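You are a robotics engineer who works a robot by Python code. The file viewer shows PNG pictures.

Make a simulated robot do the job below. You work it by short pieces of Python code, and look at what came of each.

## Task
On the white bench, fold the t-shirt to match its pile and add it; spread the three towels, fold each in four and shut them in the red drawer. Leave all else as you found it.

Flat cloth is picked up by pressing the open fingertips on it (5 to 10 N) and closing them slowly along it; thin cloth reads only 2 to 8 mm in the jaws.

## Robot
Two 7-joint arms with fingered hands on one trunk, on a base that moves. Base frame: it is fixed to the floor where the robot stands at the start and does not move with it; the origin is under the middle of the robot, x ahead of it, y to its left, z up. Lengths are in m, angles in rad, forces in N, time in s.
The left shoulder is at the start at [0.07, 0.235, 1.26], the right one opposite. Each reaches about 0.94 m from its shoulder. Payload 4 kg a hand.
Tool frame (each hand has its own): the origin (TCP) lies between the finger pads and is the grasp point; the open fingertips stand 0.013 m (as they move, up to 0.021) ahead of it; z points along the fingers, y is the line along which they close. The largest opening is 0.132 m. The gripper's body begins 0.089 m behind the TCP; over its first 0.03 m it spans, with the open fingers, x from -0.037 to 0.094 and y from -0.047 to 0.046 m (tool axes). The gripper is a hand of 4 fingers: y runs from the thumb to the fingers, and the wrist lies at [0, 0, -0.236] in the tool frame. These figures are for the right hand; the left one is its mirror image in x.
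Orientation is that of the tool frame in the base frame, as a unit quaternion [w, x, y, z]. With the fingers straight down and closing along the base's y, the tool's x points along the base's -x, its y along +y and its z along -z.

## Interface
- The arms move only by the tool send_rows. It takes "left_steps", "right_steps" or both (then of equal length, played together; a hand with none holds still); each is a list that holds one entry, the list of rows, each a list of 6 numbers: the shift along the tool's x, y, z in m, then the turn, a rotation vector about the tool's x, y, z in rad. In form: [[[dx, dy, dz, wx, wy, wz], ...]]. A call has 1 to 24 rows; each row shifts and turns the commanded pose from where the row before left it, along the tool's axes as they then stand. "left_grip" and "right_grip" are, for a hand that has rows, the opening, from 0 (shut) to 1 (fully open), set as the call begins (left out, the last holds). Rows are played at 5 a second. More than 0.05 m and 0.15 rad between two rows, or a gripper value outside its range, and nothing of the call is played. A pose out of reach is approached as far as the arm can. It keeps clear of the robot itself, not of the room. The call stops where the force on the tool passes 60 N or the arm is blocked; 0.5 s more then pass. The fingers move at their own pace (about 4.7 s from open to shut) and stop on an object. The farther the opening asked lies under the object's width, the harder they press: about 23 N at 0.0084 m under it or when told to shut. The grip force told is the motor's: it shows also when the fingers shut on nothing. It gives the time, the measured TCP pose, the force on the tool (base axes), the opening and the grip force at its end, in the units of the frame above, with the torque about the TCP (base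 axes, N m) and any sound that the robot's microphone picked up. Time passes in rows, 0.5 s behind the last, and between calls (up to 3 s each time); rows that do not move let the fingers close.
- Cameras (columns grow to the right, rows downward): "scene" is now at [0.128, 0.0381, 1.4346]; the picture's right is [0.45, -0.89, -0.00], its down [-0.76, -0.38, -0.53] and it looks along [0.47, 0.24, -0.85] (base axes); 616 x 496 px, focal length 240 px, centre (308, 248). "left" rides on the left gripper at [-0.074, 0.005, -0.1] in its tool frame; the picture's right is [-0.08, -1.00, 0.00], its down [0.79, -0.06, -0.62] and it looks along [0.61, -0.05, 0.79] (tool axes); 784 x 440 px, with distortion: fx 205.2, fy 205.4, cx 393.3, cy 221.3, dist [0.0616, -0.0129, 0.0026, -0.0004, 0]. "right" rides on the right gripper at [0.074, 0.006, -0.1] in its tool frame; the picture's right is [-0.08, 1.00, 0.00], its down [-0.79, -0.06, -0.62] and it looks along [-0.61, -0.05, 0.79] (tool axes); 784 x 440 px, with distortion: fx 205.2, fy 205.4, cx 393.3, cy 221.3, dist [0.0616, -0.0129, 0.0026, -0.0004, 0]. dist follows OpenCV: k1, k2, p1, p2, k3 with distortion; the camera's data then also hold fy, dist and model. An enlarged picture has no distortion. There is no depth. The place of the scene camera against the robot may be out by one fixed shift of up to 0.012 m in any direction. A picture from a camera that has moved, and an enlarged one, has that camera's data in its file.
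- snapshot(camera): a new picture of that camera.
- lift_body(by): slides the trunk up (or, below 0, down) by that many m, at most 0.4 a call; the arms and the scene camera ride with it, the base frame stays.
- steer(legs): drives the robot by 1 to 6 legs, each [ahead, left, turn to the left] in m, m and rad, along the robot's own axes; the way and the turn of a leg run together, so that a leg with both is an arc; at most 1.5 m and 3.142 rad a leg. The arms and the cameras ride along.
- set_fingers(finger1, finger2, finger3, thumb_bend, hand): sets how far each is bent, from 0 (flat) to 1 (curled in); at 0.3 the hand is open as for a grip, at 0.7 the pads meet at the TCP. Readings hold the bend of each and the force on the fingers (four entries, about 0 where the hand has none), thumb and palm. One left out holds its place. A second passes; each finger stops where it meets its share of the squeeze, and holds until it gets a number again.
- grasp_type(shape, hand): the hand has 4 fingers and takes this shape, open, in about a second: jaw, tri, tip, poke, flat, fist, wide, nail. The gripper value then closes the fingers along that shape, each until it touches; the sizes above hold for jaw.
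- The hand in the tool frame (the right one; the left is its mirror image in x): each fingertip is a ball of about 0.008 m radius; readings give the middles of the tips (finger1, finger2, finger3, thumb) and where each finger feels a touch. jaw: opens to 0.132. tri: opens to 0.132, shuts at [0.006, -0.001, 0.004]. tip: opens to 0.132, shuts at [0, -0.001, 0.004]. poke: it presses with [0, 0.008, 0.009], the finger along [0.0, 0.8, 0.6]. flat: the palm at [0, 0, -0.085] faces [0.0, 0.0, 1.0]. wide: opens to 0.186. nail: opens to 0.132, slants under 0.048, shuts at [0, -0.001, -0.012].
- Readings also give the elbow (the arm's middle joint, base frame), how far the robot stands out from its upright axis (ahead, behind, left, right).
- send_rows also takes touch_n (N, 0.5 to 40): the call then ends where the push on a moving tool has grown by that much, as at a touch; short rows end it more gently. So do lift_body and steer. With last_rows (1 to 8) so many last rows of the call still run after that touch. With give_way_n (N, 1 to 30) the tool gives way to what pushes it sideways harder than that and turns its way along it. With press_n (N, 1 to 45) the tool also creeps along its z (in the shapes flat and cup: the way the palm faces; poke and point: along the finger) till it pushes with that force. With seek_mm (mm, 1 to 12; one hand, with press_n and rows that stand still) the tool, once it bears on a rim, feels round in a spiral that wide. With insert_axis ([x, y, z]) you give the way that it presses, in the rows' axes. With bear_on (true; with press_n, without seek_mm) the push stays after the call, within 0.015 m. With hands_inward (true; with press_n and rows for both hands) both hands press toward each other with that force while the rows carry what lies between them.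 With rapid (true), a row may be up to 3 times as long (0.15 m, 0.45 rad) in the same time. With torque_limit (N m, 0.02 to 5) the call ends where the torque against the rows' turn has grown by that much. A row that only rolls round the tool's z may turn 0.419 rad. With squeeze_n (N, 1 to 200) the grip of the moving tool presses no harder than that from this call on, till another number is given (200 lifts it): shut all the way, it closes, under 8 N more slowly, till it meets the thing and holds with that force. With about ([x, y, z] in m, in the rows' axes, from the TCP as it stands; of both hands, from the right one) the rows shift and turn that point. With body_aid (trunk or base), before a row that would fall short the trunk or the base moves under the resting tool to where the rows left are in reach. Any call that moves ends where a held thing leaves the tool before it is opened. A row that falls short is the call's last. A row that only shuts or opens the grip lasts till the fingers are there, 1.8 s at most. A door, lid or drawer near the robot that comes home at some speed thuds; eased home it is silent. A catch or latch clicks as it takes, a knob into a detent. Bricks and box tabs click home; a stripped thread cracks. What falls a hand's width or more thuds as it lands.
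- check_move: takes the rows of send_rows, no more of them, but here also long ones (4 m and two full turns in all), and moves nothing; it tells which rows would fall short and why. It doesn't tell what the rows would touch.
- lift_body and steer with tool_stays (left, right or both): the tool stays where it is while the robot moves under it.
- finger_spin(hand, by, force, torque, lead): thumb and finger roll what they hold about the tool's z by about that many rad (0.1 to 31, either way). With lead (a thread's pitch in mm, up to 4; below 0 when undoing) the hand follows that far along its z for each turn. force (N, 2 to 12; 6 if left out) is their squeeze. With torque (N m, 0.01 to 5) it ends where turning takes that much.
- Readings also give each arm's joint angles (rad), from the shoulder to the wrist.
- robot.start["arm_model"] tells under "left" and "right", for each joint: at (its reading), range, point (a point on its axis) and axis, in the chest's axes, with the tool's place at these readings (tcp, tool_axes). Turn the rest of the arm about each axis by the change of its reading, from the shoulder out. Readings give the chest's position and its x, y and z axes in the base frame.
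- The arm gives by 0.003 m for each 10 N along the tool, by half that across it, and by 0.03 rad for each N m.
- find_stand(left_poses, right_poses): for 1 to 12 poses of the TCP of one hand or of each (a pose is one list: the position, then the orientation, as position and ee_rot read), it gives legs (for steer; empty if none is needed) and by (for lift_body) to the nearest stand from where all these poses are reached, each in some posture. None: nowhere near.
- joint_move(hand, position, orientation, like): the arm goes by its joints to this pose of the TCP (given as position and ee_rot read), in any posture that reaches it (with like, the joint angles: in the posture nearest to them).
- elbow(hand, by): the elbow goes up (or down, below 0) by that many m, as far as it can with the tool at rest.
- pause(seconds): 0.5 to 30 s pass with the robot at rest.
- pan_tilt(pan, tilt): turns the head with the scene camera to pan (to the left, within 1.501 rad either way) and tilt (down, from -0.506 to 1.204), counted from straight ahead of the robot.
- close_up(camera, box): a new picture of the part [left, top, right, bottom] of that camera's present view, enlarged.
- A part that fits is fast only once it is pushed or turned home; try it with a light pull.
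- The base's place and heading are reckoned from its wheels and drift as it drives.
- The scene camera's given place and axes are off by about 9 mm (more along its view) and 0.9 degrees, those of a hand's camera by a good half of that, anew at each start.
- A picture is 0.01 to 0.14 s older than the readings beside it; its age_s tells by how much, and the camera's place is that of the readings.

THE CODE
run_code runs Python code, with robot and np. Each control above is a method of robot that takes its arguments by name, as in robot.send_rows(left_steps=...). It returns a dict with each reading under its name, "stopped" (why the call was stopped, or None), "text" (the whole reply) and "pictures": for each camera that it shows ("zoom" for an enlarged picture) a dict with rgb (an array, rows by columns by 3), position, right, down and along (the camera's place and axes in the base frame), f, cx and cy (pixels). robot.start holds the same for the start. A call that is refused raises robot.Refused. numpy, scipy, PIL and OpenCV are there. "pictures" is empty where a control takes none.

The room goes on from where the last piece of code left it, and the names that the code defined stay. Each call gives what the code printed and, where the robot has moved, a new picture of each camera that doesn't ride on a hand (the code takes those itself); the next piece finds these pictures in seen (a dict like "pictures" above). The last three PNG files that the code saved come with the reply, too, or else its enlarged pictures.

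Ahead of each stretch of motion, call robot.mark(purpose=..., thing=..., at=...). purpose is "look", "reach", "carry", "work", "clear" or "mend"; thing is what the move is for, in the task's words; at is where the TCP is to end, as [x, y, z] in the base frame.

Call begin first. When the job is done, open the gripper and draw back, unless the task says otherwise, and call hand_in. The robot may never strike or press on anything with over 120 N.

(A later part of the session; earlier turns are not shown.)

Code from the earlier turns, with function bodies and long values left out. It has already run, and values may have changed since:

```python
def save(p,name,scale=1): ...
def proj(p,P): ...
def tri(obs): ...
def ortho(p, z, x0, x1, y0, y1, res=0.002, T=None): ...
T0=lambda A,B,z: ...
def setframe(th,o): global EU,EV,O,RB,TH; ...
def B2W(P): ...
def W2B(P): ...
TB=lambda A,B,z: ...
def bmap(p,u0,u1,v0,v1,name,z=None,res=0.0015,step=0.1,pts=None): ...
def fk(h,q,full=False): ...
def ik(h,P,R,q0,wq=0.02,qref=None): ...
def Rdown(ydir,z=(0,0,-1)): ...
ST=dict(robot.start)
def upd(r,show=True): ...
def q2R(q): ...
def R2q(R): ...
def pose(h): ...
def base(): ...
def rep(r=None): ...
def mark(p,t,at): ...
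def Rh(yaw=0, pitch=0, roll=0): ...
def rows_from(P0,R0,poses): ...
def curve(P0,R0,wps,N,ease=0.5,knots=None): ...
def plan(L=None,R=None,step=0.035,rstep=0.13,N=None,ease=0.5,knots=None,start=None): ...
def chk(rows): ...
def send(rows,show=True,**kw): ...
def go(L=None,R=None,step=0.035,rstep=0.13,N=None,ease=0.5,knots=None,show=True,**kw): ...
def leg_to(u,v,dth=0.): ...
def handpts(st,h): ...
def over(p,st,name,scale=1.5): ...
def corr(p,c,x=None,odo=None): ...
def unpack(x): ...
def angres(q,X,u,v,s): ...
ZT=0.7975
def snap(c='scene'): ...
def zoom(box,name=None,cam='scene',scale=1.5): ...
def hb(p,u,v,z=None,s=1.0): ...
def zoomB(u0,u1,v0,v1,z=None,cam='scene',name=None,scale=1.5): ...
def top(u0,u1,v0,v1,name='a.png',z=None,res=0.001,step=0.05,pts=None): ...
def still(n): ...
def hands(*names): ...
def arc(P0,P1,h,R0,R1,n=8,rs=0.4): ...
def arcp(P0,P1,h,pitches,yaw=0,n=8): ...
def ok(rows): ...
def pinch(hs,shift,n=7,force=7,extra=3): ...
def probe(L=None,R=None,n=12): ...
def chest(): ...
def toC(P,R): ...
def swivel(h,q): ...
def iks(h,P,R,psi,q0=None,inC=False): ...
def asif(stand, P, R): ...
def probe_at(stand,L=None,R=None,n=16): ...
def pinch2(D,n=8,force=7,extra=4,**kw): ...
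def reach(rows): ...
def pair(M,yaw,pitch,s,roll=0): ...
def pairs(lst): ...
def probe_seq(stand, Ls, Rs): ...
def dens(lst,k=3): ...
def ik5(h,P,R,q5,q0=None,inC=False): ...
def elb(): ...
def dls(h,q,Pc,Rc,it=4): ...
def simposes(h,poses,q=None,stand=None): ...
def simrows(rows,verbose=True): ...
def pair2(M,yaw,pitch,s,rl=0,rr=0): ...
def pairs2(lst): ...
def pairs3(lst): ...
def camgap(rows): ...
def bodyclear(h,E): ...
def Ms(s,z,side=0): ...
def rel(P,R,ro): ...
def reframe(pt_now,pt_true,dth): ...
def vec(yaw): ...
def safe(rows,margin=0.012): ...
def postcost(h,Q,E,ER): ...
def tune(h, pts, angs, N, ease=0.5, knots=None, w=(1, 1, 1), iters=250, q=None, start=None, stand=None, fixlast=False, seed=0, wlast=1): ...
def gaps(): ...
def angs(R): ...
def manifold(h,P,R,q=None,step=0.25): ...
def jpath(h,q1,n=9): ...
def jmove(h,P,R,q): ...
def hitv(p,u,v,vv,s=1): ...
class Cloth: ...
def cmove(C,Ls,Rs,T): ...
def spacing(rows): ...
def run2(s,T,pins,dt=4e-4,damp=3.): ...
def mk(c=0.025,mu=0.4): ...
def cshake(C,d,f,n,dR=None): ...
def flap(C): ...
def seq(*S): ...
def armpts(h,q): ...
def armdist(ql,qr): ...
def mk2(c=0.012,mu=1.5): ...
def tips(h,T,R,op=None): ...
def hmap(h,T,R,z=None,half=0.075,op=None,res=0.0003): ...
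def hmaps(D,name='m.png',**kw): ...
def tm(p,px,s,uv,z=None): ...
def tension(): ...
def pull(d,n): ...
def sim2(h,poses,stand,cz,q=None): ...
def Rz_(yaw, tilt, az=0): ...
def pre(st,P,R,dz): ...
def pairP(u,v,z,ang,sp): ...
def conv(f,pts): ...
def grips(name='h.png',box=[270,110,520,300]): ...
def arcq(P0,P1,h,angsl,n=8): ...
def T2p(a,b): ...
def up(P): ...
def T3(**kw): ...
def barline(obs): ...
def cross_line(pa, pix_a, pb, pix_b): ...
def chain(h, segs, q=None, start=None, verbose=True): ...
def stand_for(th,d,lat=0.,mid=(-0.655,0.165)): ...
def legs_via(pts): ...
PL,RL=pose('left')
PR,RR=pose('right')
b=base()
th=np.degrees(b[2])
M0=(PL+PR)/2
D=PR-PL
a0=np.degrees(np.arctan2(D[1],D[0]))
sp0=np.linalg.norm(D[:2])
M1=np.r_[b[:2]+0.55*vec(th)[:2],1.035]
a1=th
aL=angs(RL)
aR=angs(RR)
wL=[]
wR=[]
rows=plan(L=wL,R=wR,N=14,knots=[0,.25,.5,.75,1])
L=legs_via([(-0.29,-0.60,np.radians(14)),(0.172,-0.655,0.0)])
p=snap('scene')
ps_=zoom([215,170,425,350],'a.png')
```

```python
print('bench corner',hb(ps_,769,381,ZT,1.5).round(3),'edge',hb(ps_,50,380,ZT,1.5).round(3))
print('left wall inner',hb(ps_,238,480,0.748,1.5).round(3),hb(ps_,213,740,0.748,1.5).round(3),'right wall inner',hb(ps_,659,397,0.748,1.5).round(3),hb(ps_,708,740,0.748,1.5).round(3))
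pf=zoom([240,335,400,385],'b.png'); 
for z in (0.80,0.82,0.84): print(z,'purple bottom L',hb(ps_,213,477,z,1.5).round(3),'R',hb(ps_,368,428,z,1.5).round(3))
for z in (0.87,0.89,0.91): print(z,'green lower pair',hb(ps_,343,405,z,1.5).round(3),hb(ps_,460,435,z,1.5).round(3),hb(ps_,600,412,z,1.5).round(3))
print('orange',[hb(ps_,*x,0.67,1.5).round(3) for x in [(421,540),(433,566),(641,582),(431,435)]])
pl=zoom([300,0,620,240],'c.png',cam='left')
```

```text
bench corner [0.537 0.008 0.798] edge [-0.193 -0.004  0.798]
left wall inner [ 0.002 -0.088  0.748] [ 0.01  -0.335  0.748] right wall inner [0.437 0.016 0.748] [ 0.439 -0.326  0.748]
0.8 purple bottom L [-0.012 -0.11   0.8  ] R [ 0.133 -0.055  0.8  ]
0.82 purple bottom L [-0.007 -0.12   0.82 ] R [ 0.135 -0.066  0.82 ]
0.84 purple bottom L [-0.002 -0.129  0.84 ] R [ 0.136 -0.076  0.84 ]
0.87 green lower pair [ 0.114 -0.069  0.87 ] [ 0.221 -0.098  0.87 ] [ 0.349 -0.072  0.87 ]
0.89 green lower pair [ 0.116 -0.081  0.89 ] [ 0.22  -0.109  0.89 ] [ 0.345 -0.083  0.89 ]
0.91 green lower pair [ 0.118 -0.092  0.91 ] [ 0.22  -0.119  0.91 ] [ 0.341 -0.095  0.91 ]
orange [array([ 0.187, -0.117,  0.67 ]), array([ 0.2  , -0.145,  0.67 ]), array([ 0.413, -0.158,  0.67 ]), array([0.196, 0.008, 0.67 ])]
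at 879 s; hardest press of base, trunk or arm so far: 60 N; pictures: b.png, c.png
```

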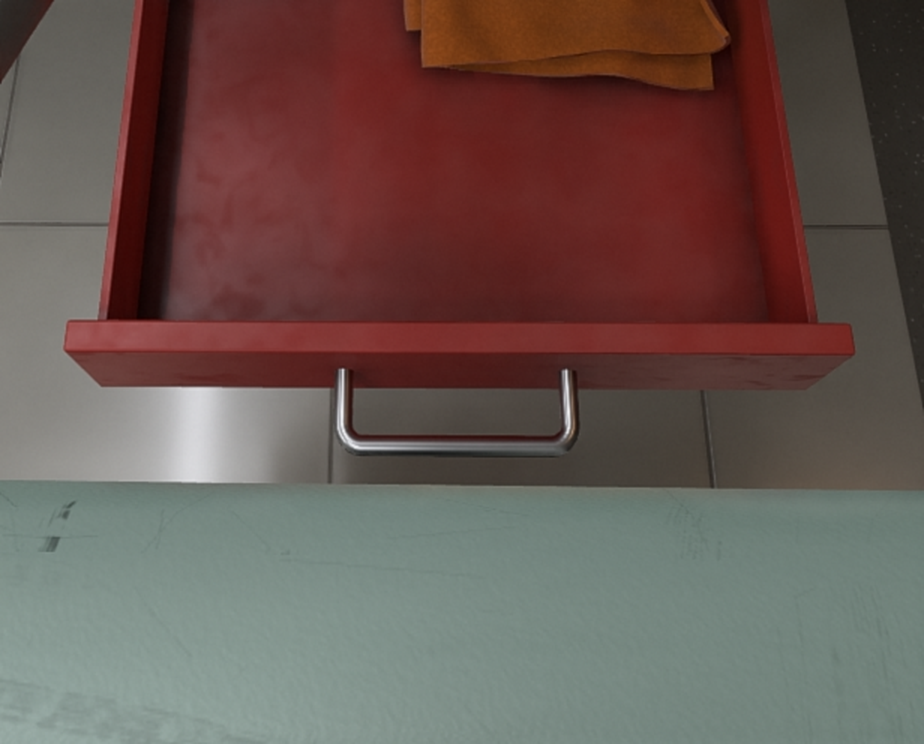

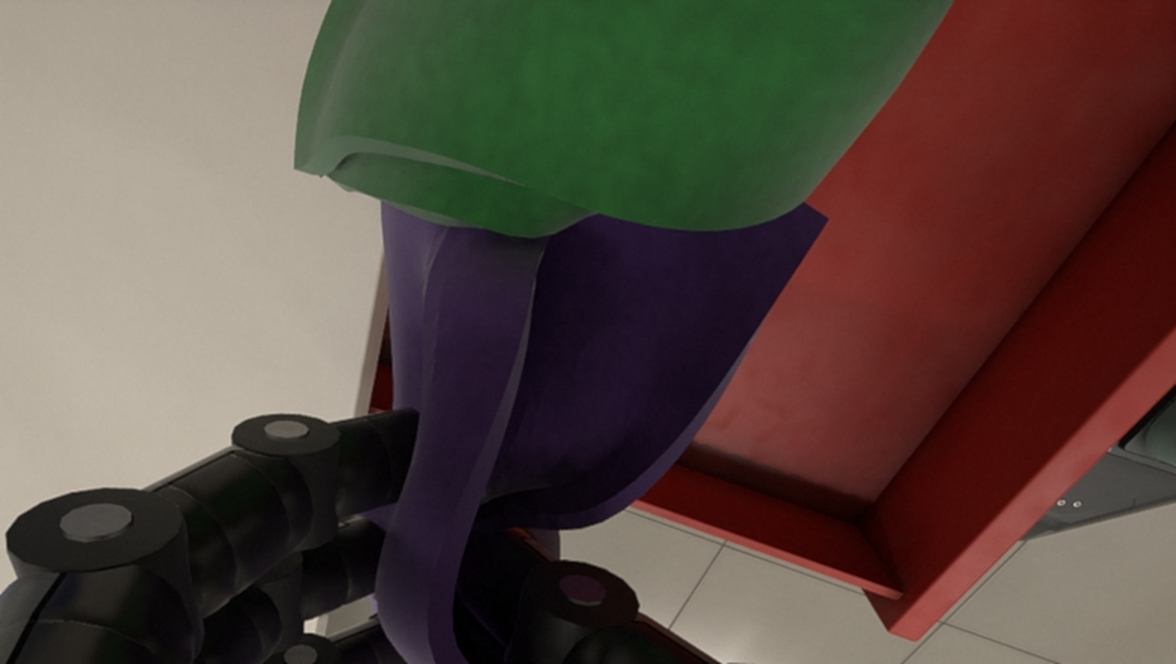

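```python
print('front top far edge',hb(pf,110,321,0.762,1.5).round(3),hb(pf,810,324,0.762,1.5).round(3))
PL,RL=pose('left'); PR,RR=pose('right'); b=tuple(base()); sp=0.226
def both(u,v,z,pt,yl=0,yr=-3,rl=3,sp=sp): return (np.array([u,v,z]),Rh(yl,pt,-rl)),(np.array([u+sp,v+0.003,z]),Rh(yr,pt,rl))
A=both(0.107,-0.060,1.035,17)
cz=1.33; dz=cz-1.457
path=[both(0.107,-0.078,0.868,17),both(0.10,-0.145,0.80,12),both(0.093,-0.22,0.735,5),both(0.088,-0.278,0.697,-3)]
for i,h in enumerate(('left','right')):
    chain(h,[(b,1.457,[A[i]],5),(b,cz,[w[i] for w in path],18)])
print('cam tips',[np.linalg.norm((w[0][0]+w[0][1]@[-0.094,0,-0.10])-(w[1][0]+w[1][1]@[0.094,0,-0.10])).round(3) for w in [A]+path])
```

```text
front top far edge [ 0.011 -0.345  0.762] [ 0.436 -0.338  0.762]
    left err 0.000 clear 0.028 q [ 0.31 -0.02 -0.41  1.72  0.31 -1.72  0.1 ] q5 0.31..0.37 q6min -1.75
    left err 0.000 clear 0.029 q [-0.17 -0.02 -0.35  1.67  0.3  -1.55  0.04] q5 0.30..0.32 q6min -1.70
    right err 0.000 clear 0.039 q [ 1.33  0.59 -1.6   1.66 -1.23 -0.45  2.62] q5 -1.32..-1.23 q6min -0.52
    right err 0.000 clear 0.039 q [ 0.94  0.53 -1.77  1.61 -1.01 -0.49  2.6 ] q5 -1.21..-1.01 q6min -0.56
cam tips [np.float64(0.048), np.float64(0.048), np.float64(0.048), np.float64(0.049), np.float64(0.05)]
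at 879 s; hardest press of base, trunk or arm so far: 60 N; pictures: none, as the robot has not moved
```

```python
rows=plan(L=[A[0]],R=[A[1]],N=6)
if safe(rows,0.01) and camgap(rows)>0.06:
    mark('carry','green and purple towels',[0.088,-0.278,0.697])
    send(rows,show=False)
    ps_=zoom([235,215,415,345]); 
    upd(robot.lift_body(by=-0.127)); gaps()
    ps_=zoomB(-0.03,0.47,-0.30,0.05,z=0.75,name='a.png'); hands('h.png')
```

```text
sim left min q2 -0.02 (row 6), min|elbow y| 0.217, min q6 -1.75, max q4 1.86, q5 0.31..0.37, err 0.0000, low elbow 1.13 end [ 0.31 -0.02 -0.41  1.72  0.31 -1.72  0.1 ]
  sim right min q2 0.52 (row 1), min|elbow y| 0.381, min q6 -0.52, max q4 1.74, q5 -1.33..-1.23, err 0.0000, low elbow 1.38 end [ 1.33  0.59 -1.6   1.66 -1.23 -0.45  2.62]
  clear {'left': 0.028, 'right': 0.039} camgap 0.067
6 rows: every row is in reach
left fingertips at the last pose, as now bent (base frame): [[0.374, 0.228, 1.034], [0.377, 0.252, 1.033], [0.364, 0.273, 1.032], [0.349, 0.246, 1.028]]
right fingertips at the last pose, as now bent (base frame): [[0.415, 0.053, 1.033], [0.427, 0.032, 1.032], [0.426, 0.009, 1.032], [0.402, 0.028, 1.029]]
t=883.1 stopped=None base=[ 0.194 -0.645  0.013] chestz=1.331
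  l P=[ 0.106  -0.0599  0.9088] y=[-0.01  0.96  0.29] z=[ 0.05  0.29 -0.95] F=[ 0.3 -0.2  0.5] op=0.0120 gf=22.8 ff=[0.0, 0.0, 0.0, 0.1, 0.0, 0.0] q=[ 0.31 -0.01 -0.43  1.73  0.34 -1.73  0.09]
  r P=[ 0.3317 -0.057   0.9084] y=[0.05 0.96 0.29] z=[-0.04  0.29 -0.95] F=[ 0.4 -0.5 -0.7] op=0.0096 gf=22.9 ff=[0.0, 0.1, 0.0, 0.0, 0.1, 0.0] q=[ 1.33  0.6  -1.6   1.68 -1.23 -0.46  2.62]
   hardest press of base, trunk or arm so far 60 N
   stops so far 1
left gap 0.0291 [ 0.0051  0.0118  0.0037 -0.0171]
right gap 0.0269 [ 0.0026  0.0107  0.005  -0.0159]
at 884 s; hardest press of base, trunk or arm so far: 60 N; pictures: scene, a.png, h.png
```

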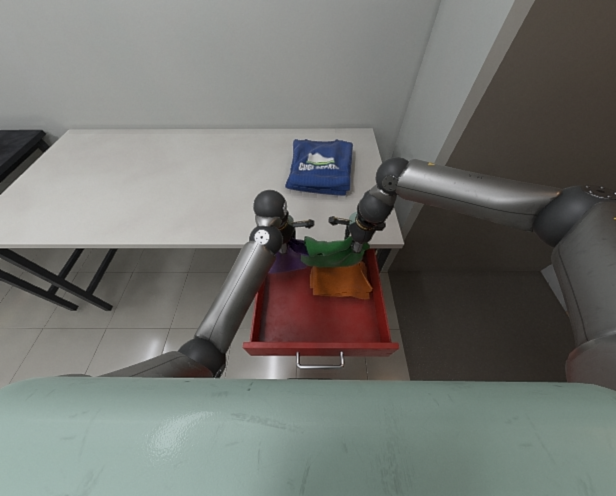

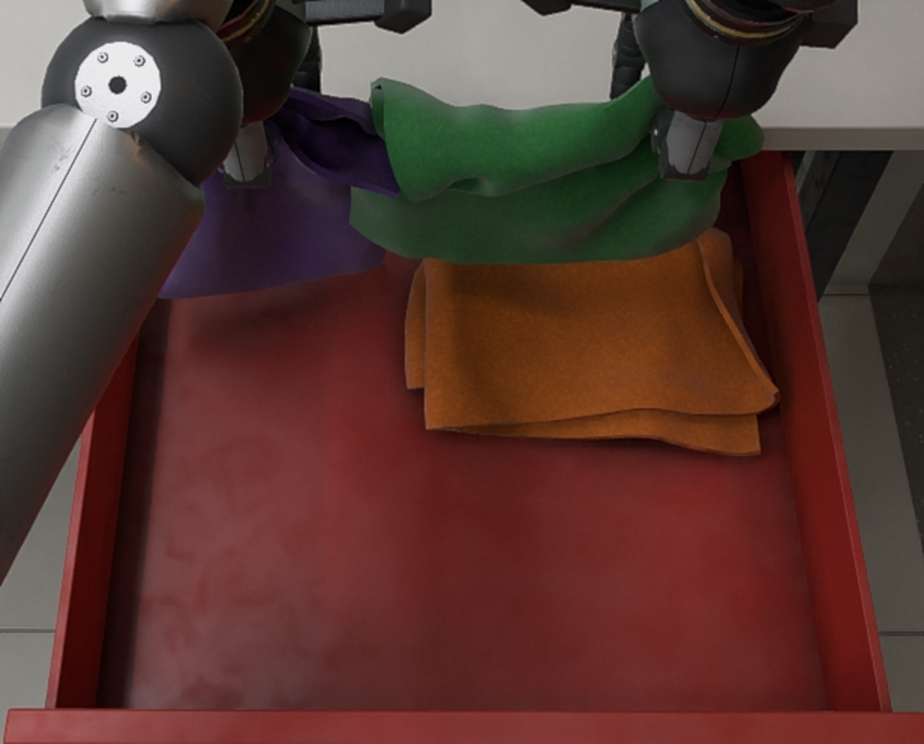

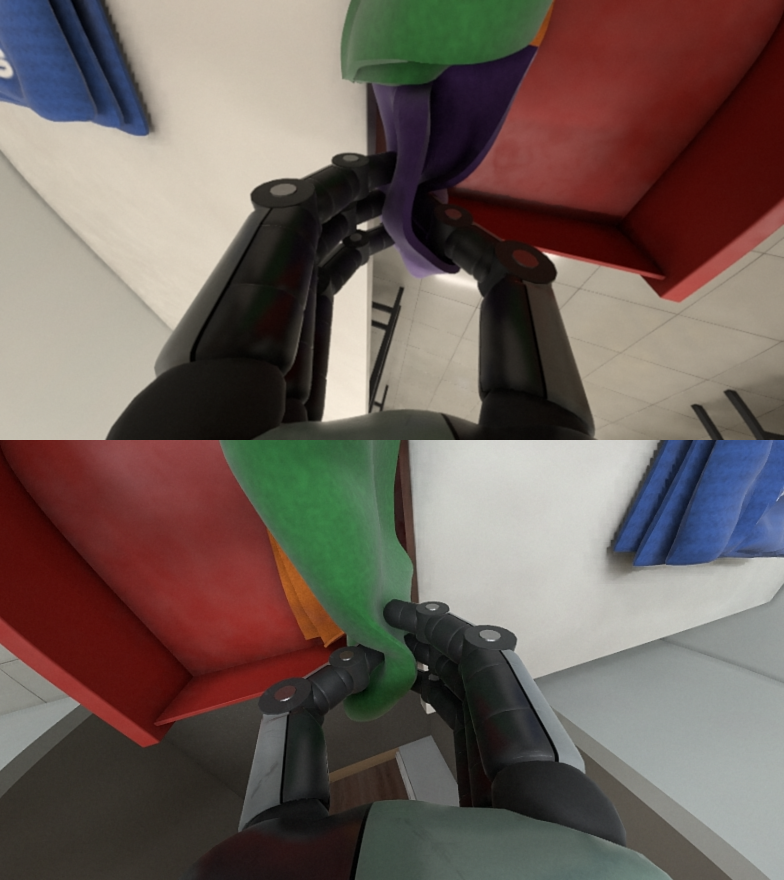

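```python
path=[both(0.106,-0.067,0.878,17),both(0.103,-0.102,0.84,15),both(0.098,-0.168,0.79,11)]
rows=plan(L=[w[0] for w in path],R=[w[1] for w in path],N=11,ease=0.5)
if safe(rows,0.01) and camgap(rows)>0.06:
    send(rows); gaps()
    ps_=zoomB(-0.03,0.47,-0.33,0.03,z=0.72,name='a.png'); hands('h.png')
```

```text
sim left min q2 -0.02 (row 3), min|elbow y| 0.216, min q6 -1.70, max q4 1.77, q5 0.33..0.35, err 0.0000, low elbow 0.98 end [ 0.01  0.03 -0.44  1.77  0.35 -1.57  0.07]
  sim right min q2 0.59 (row 3), min|elbow y| 0.402, min q6 -0.58, max q4 1.73, q5 -1.21..-1.07, err 0.0000, low elbow 1.19 end [ 1.11  0.6  -1.71  1.73 -1.07 -0.58  2.64]
  clear {'left': 0.028, 'right': 0.039} camgap 0.076
11 rows: every row is in reach
left fingertips at the last pose, as now bent (base frame): [[0.267, 0.213, 0.787], [0.269, 0.237, 0.786], [0.256, 0.258, 0.786], [0.241, 0.231, 0.784]]
right fingertips at the last pose, as now bent (base frame): [[0.308, 0.038, 0.787], [0.32, 0.016, 0.786], [0.318, -0.007, 0.786], [0.294, 0.012, 0.785]]
t=886.7 stopped=None base=[ 0.194 -0.645  0.013] chestz=1.330
  l P=[ 0.0973 -0.1681  0.7891] y=[0.   0.98 0.2 ] z=[ 0.05  0.2  -0.98] F=[ 0.6 -0.5  0.6] op=0.0120 gf=23.7 ff=[0.0, 0.1, 0.0, 0.0, 0.0, 0.0] q=[ 0.01  0.04 -0.46  1.78  0.35 -1.57  0.09]
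  r P=[ 0.3234 -0.1654  0.7896] y=[0.05 0.98 0.19] z=[-0.04  0.2  -0.98] F=[ 0.1 -0.4 -0.5] op=0.0095 gf=23.0 ff=[0.0, 0.1, 0.0, 0.0, 0.1, 0.0] q=[ 1.1   0.61 -1.7   1.74 -1.08 -0.6   2.64]
   left joints allow a turn about the tool's z of [4.538, -3.84]
   right joints allow a turn about the tool's z of [0.524, -5.934]
   hardest press of base, trunk or arm so far 60 N
   stops so far 1
left gap 0.0291 [ 0.0051  0.0118  0.0037 -0.0171]
right gap 0.0264 [ 0.0026  0.0102  0.005  -0.0159]
at 887 s; hardest press of base, trunk or arm so far: 60 N; pictures: scene, a.png, h.png
```

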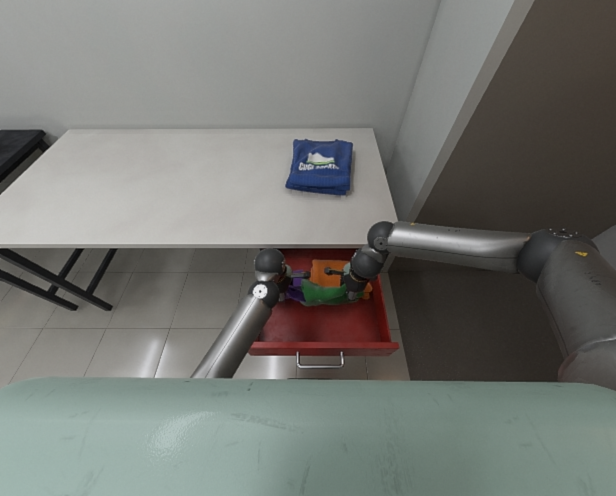

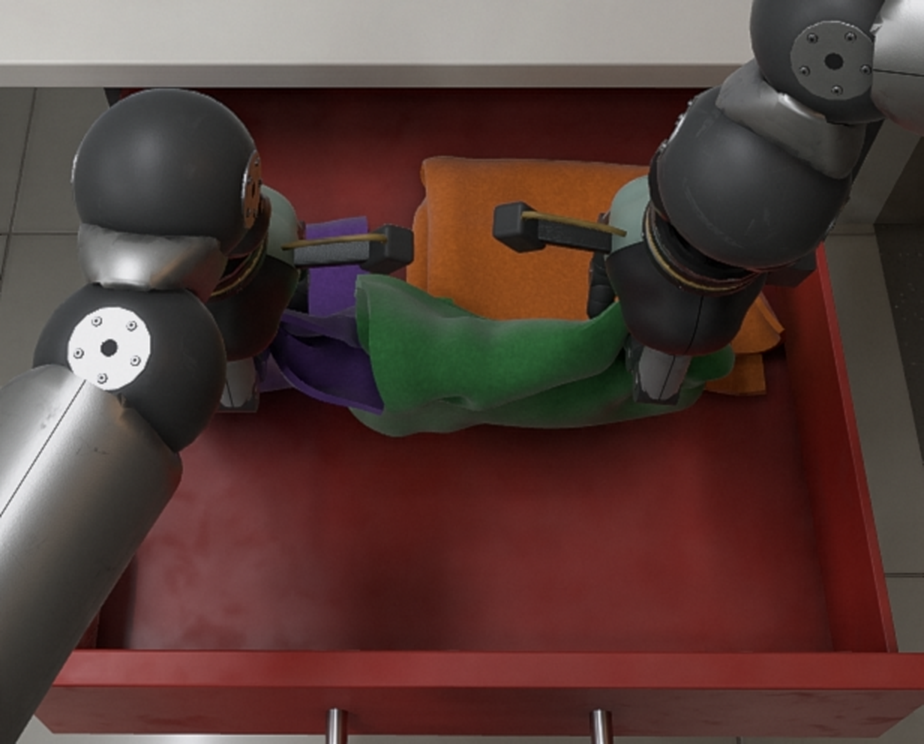

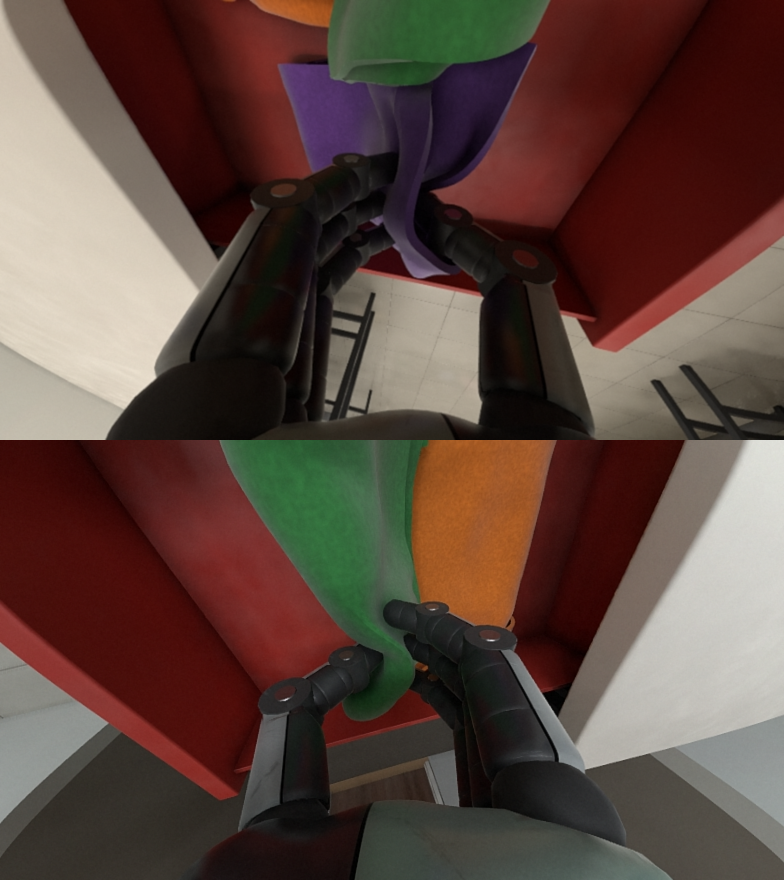

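```python
for z in (0.66,0.68,0.70): print(z,[hb(ps_,*x,z,1.5).round(3) for x in [(355,415),(400,436),(500,425),(600,426),(700,400)]])
print('purple spine right corner',hb(ps_,366,217,0.665,1.5).round(3))
pz=zoomB(0.10,0.40,-0.26,-0.10,z=0.70,name='a.png')
```

```text
0.66 [array([ 0.154, -0.174,  0.66 ]), array([ 0.182, -0.188,  0.66 ]), array([ 0.246, -0.179,  0.66 ]), array([ 0.309, -0.179,  0.66 ]), array([ 0.374, -0.16 ,  0.66 ])]
0.68 [array([ 0.154, -0.182,  0.68 ]), array([ 0.183, -0.195,  0.68 ]), array([ 0.244, -0.187,  0.68 ]), array([ 0.306, -0.187,  0.68 ]), array([ 0.37 , -0.168,  0.68 ])]
0.7 [array([ 0.155, -0.19 ,  0.7  ]), array([ 0.183, -0.203,  0.7  ]), array([ 0.243, -0.195,  0.7  ]), array([ 0.304, -0.194,  0.7  ]), array([ 0.366, -0.177,  0.7  ])]
purple spine right corner [ 0.156 -0.033  0.665]
at 887 s; hardest press of base, trunk or arm so far: 60 N; pictures: a.png
```

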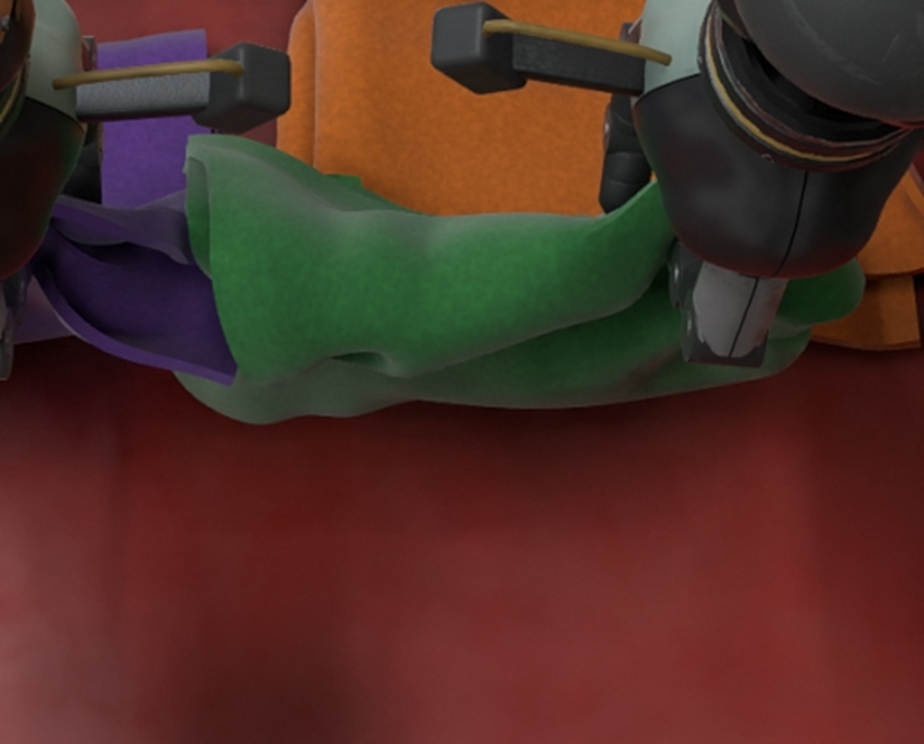

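```python
path=[both(0.094,-0.225,0.742,5,sp=0.227),both(0.090,-0.272,0.699,-2,sp=0.228)]
rows=plan(L=[w[0] for w in path],R=[w[1] for w in path],N=10,ease=0.6)
if safe(rows,0.01) and camgap(rows)>0.06:
    send(rows); gaps()
    ps_=zoomB(-0.03,0.47,-0.37,0.03,z=0.70,name='a.png'); hands('h.png')
```

```text
sim left min q2 -0.02 (row 10), min|elbow y| 0.218, min q6 -1.56, max q4 1.77, q5 0.32..0.34, err 0.0000, low elbow 0.98 end [-0.16 -0.02 -0.37  1.67  0.32 -1.54  0.03]
  sim right min q2 0.55 (row 10), min|elbow y| 0.391, min q6 -0.59, max q4 1.73, q5 -1.07..-1.01, err 0.0000, low elbow 1.14 end [ 0.94  0.55 -1.77  1.62 -1.01 -0.5   2.59]
  clear {'left': 0.029, 'right': 0.039} camgap 0.076
10 rows: every row is in reach
left fingertips at the last pose, as now bent (base frame): [[0.163, 0.198, 0.697], [0.165, 0.222, 0.694], [0.152, 0.242, 0.695], [0.136, 0.216, 0.698]]
right fingertips at the last pose, as now bent (base frame): [[0.204, 0.02, 0.696], [0.216, -0.001, 0.694], [0.215, -0.025, 0.694], [0.19, -0.005, 0.698]]
t=889.5 stopped=None base=[ 0.194 -0.645  0.013] chestz=1.330
  l P=[ 0.0899 -0.2727  0.7   ] y=[-0.    1.   -0.04] z=[ 0.05 -0.04 -1.  ] F=[ 0.1 -0.1  1.1] op=0.0120 gf=23.0 ff=[0.0, 0.0, 0.0, 0.0, 0.1, 0.0] q=[-0.16 -0.01 -0.37  1.68  0.32 -1.55  0.04]
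  r P=[ 0.3181 -0.2687  0.6993] y=[ 0.06  1.   -0.04] z=[-0.06 -0.03 -1.  ] F=[ 0.4 -0.4 -0.5] op=0.0094 gf=22.6 ff=[0.1, 0.0, 0.1, 0.1, 0.1, 0.0] q=[ 0.94  0.56 -1.78  1.63 -1.   -0.5   2.6 ]
   left joints allow a turn about the tool's z of [4.538, -2.269]
   right joints allow a turn about the tool's z of [0.524, -5.934]
   hardest press of base, trunk or arm so far 60 N
   stops so far 1
left gap 0.0292 [ 0.0041  0.012   0.0037 -0.0171]
right gap 0.0252 [ 0.0026  0.0091  0.0042 -0.0159]
at 890 s; hardest press of base, trunk or arm so far: 60 N; pictures: scene, a.png, h.png
```

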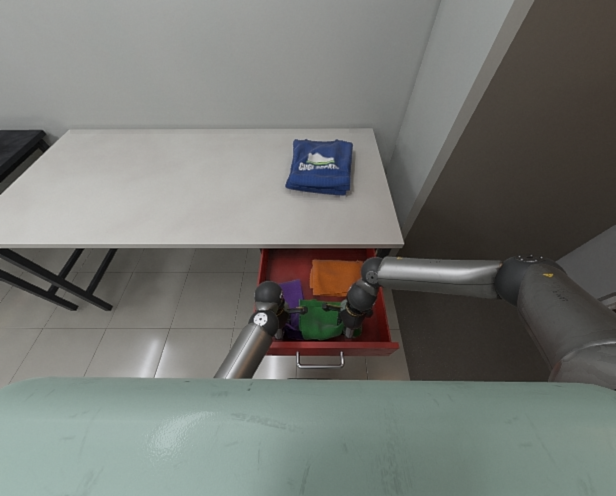

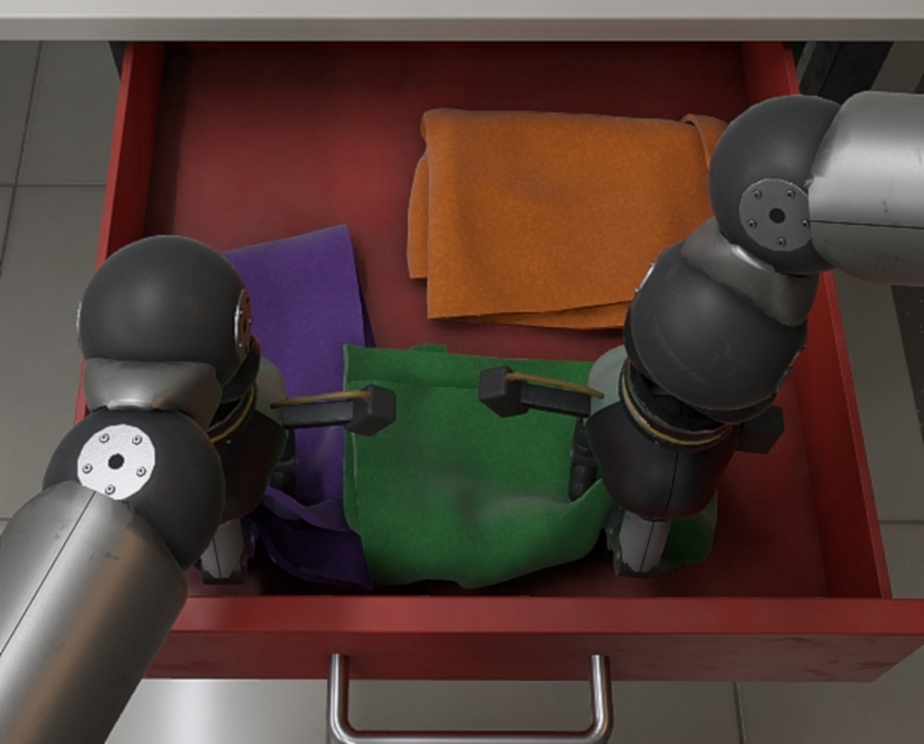

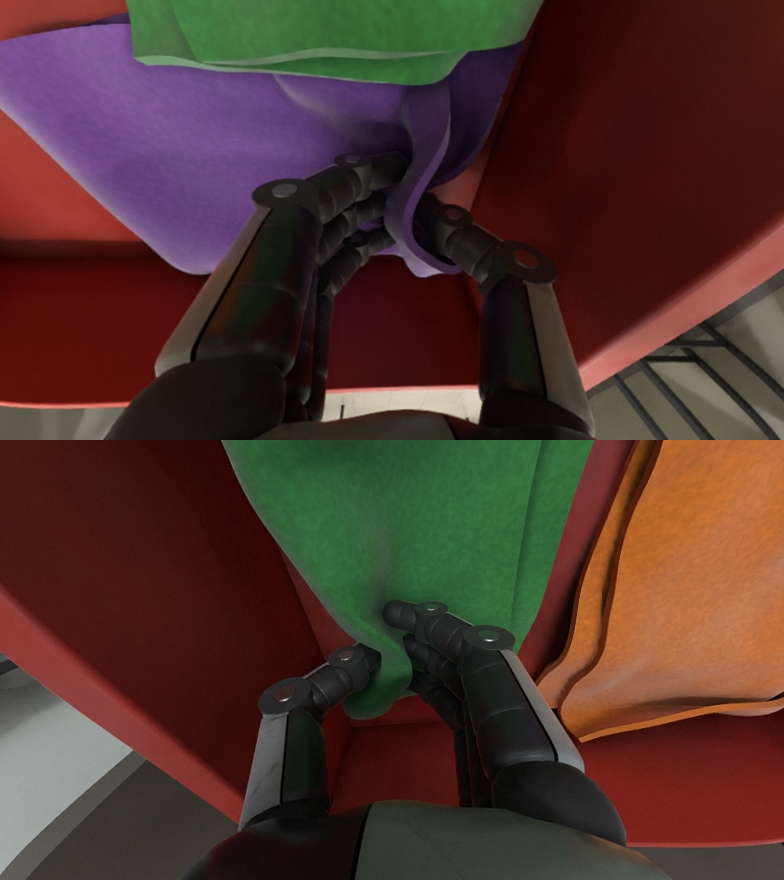

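```python
w=both(0.102,-0.262,0.694,-4,sp=0.229)
rows=plan(L=[w[0]],R=[w[1]],N=4)
send(rows,show=False); print(ST['stopped'],ST['left_force'],ST['right_force'])
path=[both(0.102,-0.268,0.697,-7,sp=0.229),both(0.102,-0.280,0.706,-12,sp=0.229),both(0.101,-0.282,0.74,-12,sp=0.23),both(0.10,-0.27,0.80,-5,sp=0.232)]
for (Pl,Rl),_ in path: print('thumb knuckle',(Pl+Rl@[0,-0.060,-0.045]).round(3),'tip',(Pl+Rl@[0,-0.044,0.004]).round(3))
rows=plan(L=[x[0] for x in path],R=[x[1] for x in path],N=14,ease=0.2,knots=[0,0.25,0.55,0.78,1])
if safe(rows,0.008) and camgap(rows)>0.06:
    mark('clear','green and purple towels',path[-1][0][0])
    send(rows,left_grip=0.40,right_grip=0.40); gaps()
    ps_=zoomB(-0.03,0.47,-0.37,0.03,z=0.70,name='a.png'); hands('h.png')
```

```text
None [-1.1, -0.3, 1.4] [-0.1, -0.3, -0.1]
thumb knuckle [ 0.1   -0.322  0.749] tip [ 0.102 -0.312  0.698]
thumb knuckle [ 0.1   -0.329  0.762] tip [ 0.102 -0.324  0.711]
thumb knuckle [ 0.099 -0.331  0.796] tip [ 0.101 -0.326  0.745]
thumb knuckle [ 0.098 -0.326  0.85 ] tip [ 0.1   -0.314  0.8  ]
  sim left min q2 -0.06 (row 7), min|elbow y| 0.204, min q6 -1.88, max q4 1.90, q5 0.31..0.33, err 0.0000, low elbow 0.98 end [-0.08  0.05 -0.46  1.9   0.33 -1.88  0.14]
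  sim right min q2 0.53 (row 7), min|elbow y| 0.386, min q6 -0.41, max q4 1.86, q5 -1.26..-1.02, err 0.0000, low elbow 1.14 end [ 1.09  0.65 -1.68  1.86 -1.26 -0.38  2.79]
  clear {'left': 0.022, 'right': 0.039} camgap 0.081
14 rows: every row is in reach
left fingertips at the last pose, as now bent (base frame): [[0.167, 0.189, 0.797], [0.169, 0.213, 0.795], [0.157, 0.233, 0.795], [0.141, 0.207, 0.799]]
right fingertips at the last pose, as now bent (base frame): [[0.208, 0.007, 0.797], [0.22, -0.015, 0.794], [0.219, -0.038, 0.795], [0.195, -0.019, 0.799]]
t=894.8 stopped=None base=[ 0.194 -0.645  0.013] chestz=1.331
  l P=[ 0.1004 -0.2696  0.8002] y=[-0.    1.   -0.09] z=[ 0.06 -0.09 -0.99] F=[ 0.2 -0.7  1.1] op=0.0538 gf=0.1 ff=[0.0, 0.0, 0.0, 0.0, 0.0, 0.1] q=[-0.09  0.05 -0.46  1.91  0.32 -1.88  0.14]
  r P=[ 0.3324 -0.2673  0.7998] y=[ 0.05  0.99 -0.09] z=[-0.06 -0.09 -0.99] F=[ 0.2 -0.1 -0.4] op=0.0530 gf=0.0 ff=[0.0, 0.0, 0.0, 0.0, 0.0, 0.0] q=[ 1.08  0.66 -1.67  1.87 -1.26 -0.39  2.79]
   left joints allow a turn about the tool's z of [1.92, -3.316]
   right joints allow a turn about the tool's z of [0.175, -6.109]
   hardest press of base, trunk or arm so far 60 N
   stops so far 1
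left gap 0.0726 [ 0.0335  0.035   0.0341 -0.0376]
right gap 0.0722 [ 0.0337  0.0358  0.0343 -0.0364]
at 895 s; hardest press of base, trunk or arm so far: 60 N; pictures: scene, a.png, h.png
```

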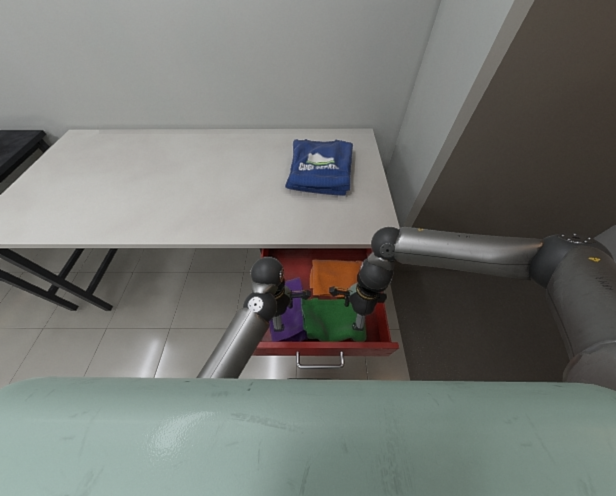

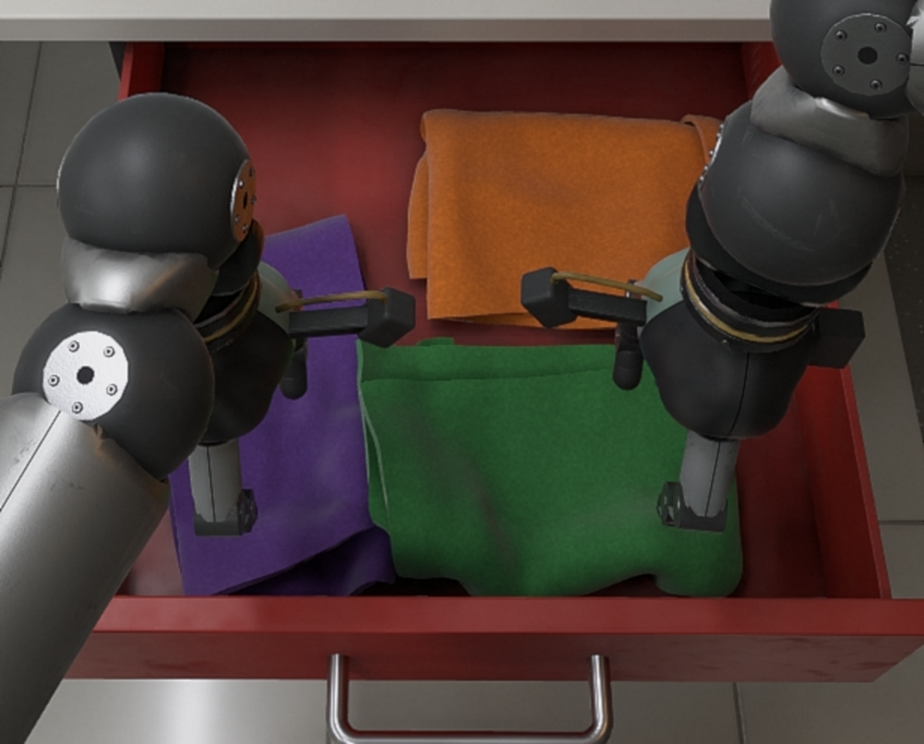

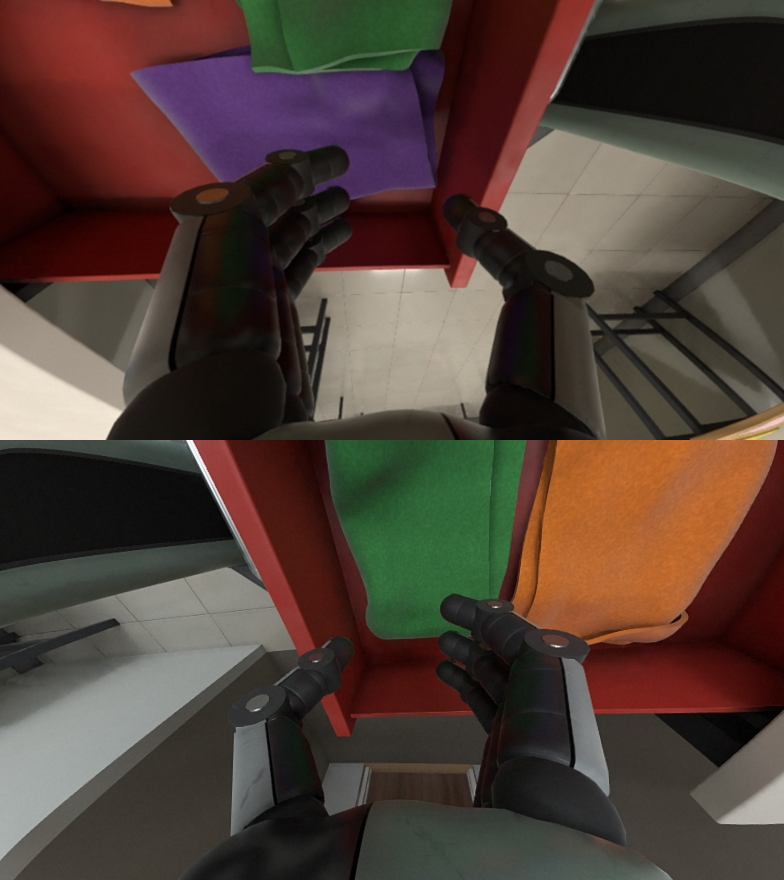

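```python
pl=zoom([110,0,480,240],'b.png',cam='left'); pr=zoom([300,0,760,260],'c.png',cam='right')
ps_=zoomB(0.0,0.30,-0.35,-0.12,z=0.68,name='a.png')
```

```text
at 895 s; hardest press of base, trunk or arm so far: 60 N; pictures: b.png, c.png, a.png
```

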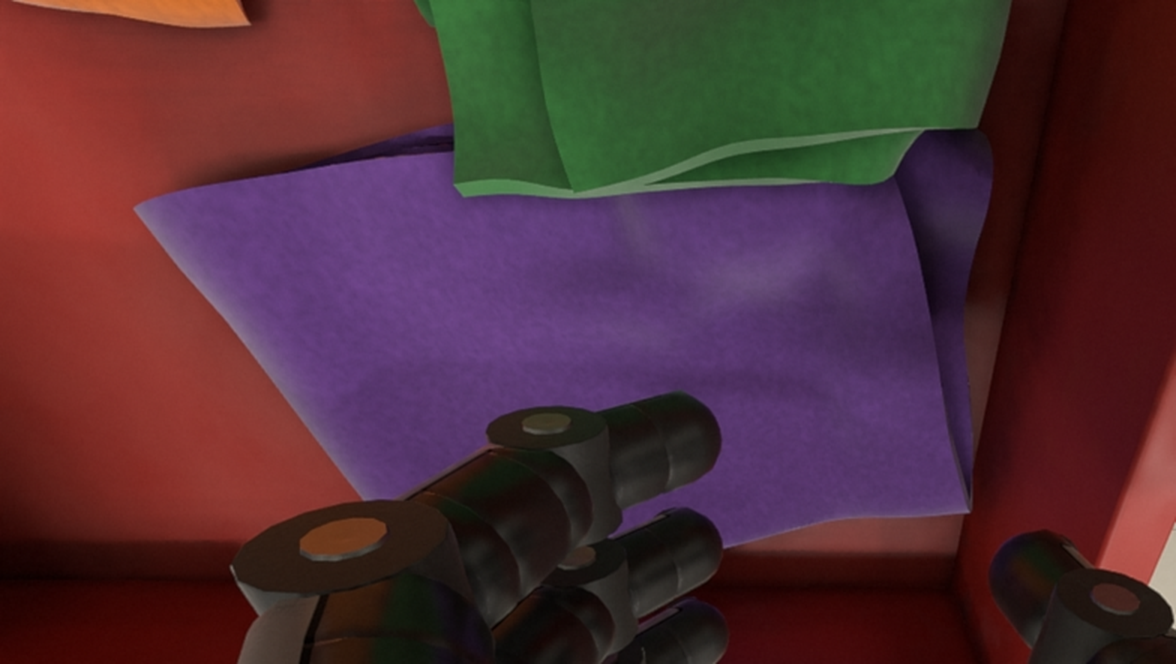

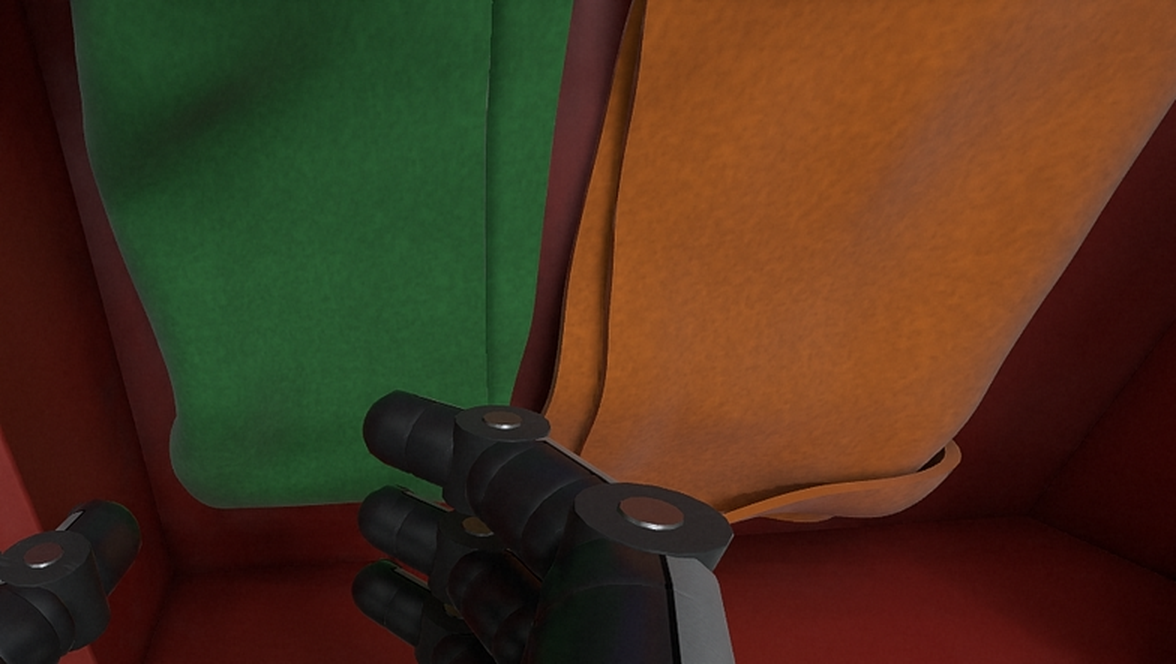

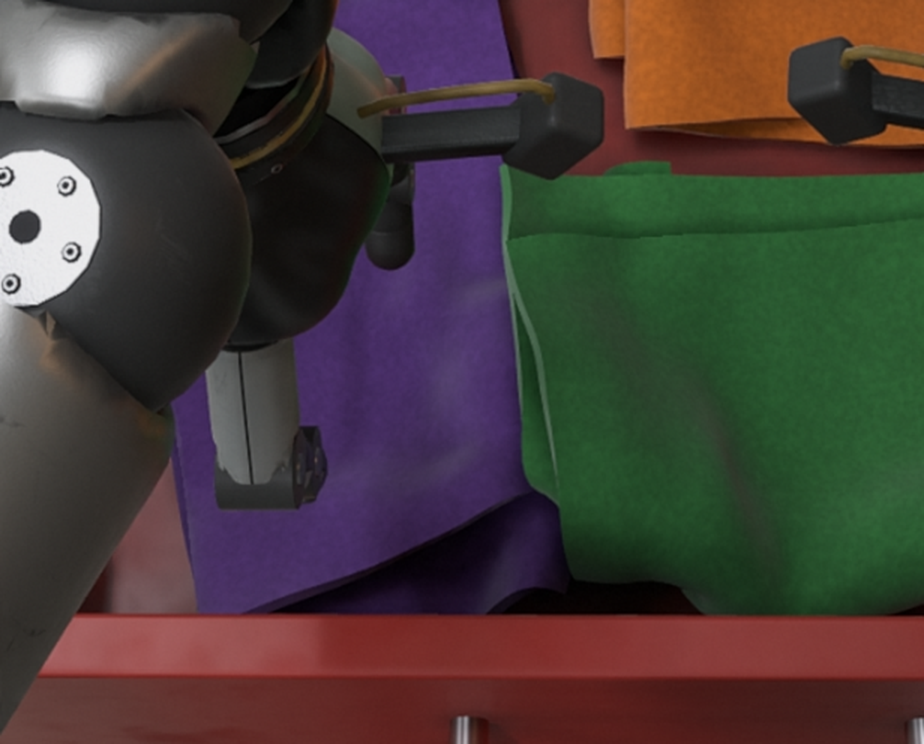

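```python
print('green corner 1',T2p((456,186),(503,166)),'green top corner',T2p((578,190),(508,240)),'spine end',T2p((978,128),(570,578)),'arch',T2p((760,141),(540,360)))
b=tuple(base()); PL,RL=pose('left'); PR,RR=pose('right'); cz=ST['chest position'][2]
for u,yw,pt,rl in ((0.07,0,50,0),(0.07,0,50,-8),(0.10,0,50,-10),(0.10,-10,50,-10)):
    print('left',u,yw,pt,rl)
    Rp=Rh(yw,pt,rl)
    chain('left',[(b,cz,[(np.array([0.09,-0.33,0.835]),Rh(yw*0.4,18,rl*0.5)),(np.array([u,-0.40,0.79]),Rh(yw*0.8,40,rl)),(np.array([u,-0.395,0.72]),Rp)],16),(b,cz,[(np.array([u,-0.015,0.72]),Rp)],20)])
for u,yw,pt,rl in ((0.35,0,50,0),(0.35,10,50,10),(0.34,20,45,15)):
    print('right',u,yw,pt,rl)
    Rp=Rh(yw,pt,rl)
    chain('right',[(b,cz,[(np.array([0.34,-0.33,0.835]),Rh(yw*0.4,18,rl*0.5+2)),(np.array([u,-0.40,0.79]),Rh(yw*0.8,40,rl)),(np.array([u,-0.395,0.72]),Rp)],16),(b,cz,[(np.array([u,-0.015,0.72]),Rp)],20)])
```

```text
green corner 1 (array([ 0.1644, -0.2692,  0.9297]), array([0.0016, 0.0016])) green top corner (array([ 0.1572, -0.1964,  0.6849]), array([0.0009, 0.0009])) spine end (array([ 0.1817, -0.3105,  0.6796]), array([0.0009, 0.0009])) arch (array([ 0.171 , -0.2487,  0.7132]), array([0.0004, 0.0004]))
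left 0.07 0 50 0
    left err 0.020 clear 0.039 q [ 0.84  0.16 -2.57  1.85 -0.47 -1.83  3.  ] q5 -0.48..0.33 q6min -1.86
    left err 0.029 clear 0.039 q [ 1.19  0.22 -2.46  1.26 -0.04 -0.87  2.45] q5 -0.47..0.04 q6min -1.80
left 0.07 0 50 -8
    left err 0.140 clear 0.039 q [-0.06  0.66 -1.7   1.78  1.24 -0.46  0.6 ] q5 0.30..1.47 q6min -1.86
    left err 0.000 clear 0.039 q [ 0.5   0.48 -1.31  1.27  0.23 -0.55  1.17] q5 0.23..1.22 q6min -0.66
left 0.1 0 50 -10
    left err 0.785 clear 0.039 q [-1.15  2.57  0.55  2.51 -0.73 -0.6  -3.  ] q5 -1.47..1.47 q6min -2.01
    left err 1.999 clear 0.039 q [ 2.97  2.57 -2.57  1.89  1.47 -2.01  3.  ] q5 -1.47..1.47 q6min -2.01
left 0.1 -10 50 -10
    left err 0.000 clear 0.039 q [ 0.17  0.68 -1.97  1.79  1.18 -0.48  0.68] q5 0.32..1.23 q6min -1.86
    left err 0.000 clear 0.039 q [ 0.7   0.51 -1.61  1.24  0.17 -0.41  1.36] q5 0.17..1.16 q6min -0.60
right 0.35 0 50 0
    right err 0.032 clear 0.039 q [ 0.84  0.23 -2.57  1.88 -0.47 -1.84  3.  ] q5 -1.47..-0.47 q6min -1.84
    right err 0.040 clear 0.039 q [ 1.14  0.37 -2.37  1.31  0.08 -0.87  2.25] q5 -0.47..0.23 q6min -1.82
right 0.35 10 50 10
    right err 0.000 clear 0.039 q [ 0.47  0.67 -2.45  1.77  1.43 -0.58  0.88] q5 -1.26..1.44 q6min -1.13
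    right err 0.000 clear 0.039 q [ 1.    0.57 -2.16  1.27  0.33 -0.41  1.76] q5 0.33..1.40 q6min -0.66
right 0.34 20 45 15
    right err 0.000 clear 0.039 q [ 0.38  0.95 -2.08  1.9   0.83 -0.33  0.88] q5 -1.25..0.83 q6min -0.98
    right err 0.000 clear 0.039 q [ 0.89  0.64 -1.8   1.19  0.03 -0.05  1.49] q5 0.03..0.80 q6min -0.36
at 895 s; hardest press of base, trunk or arm so far: 60 N; pictures: none, as the robot has not moved
```

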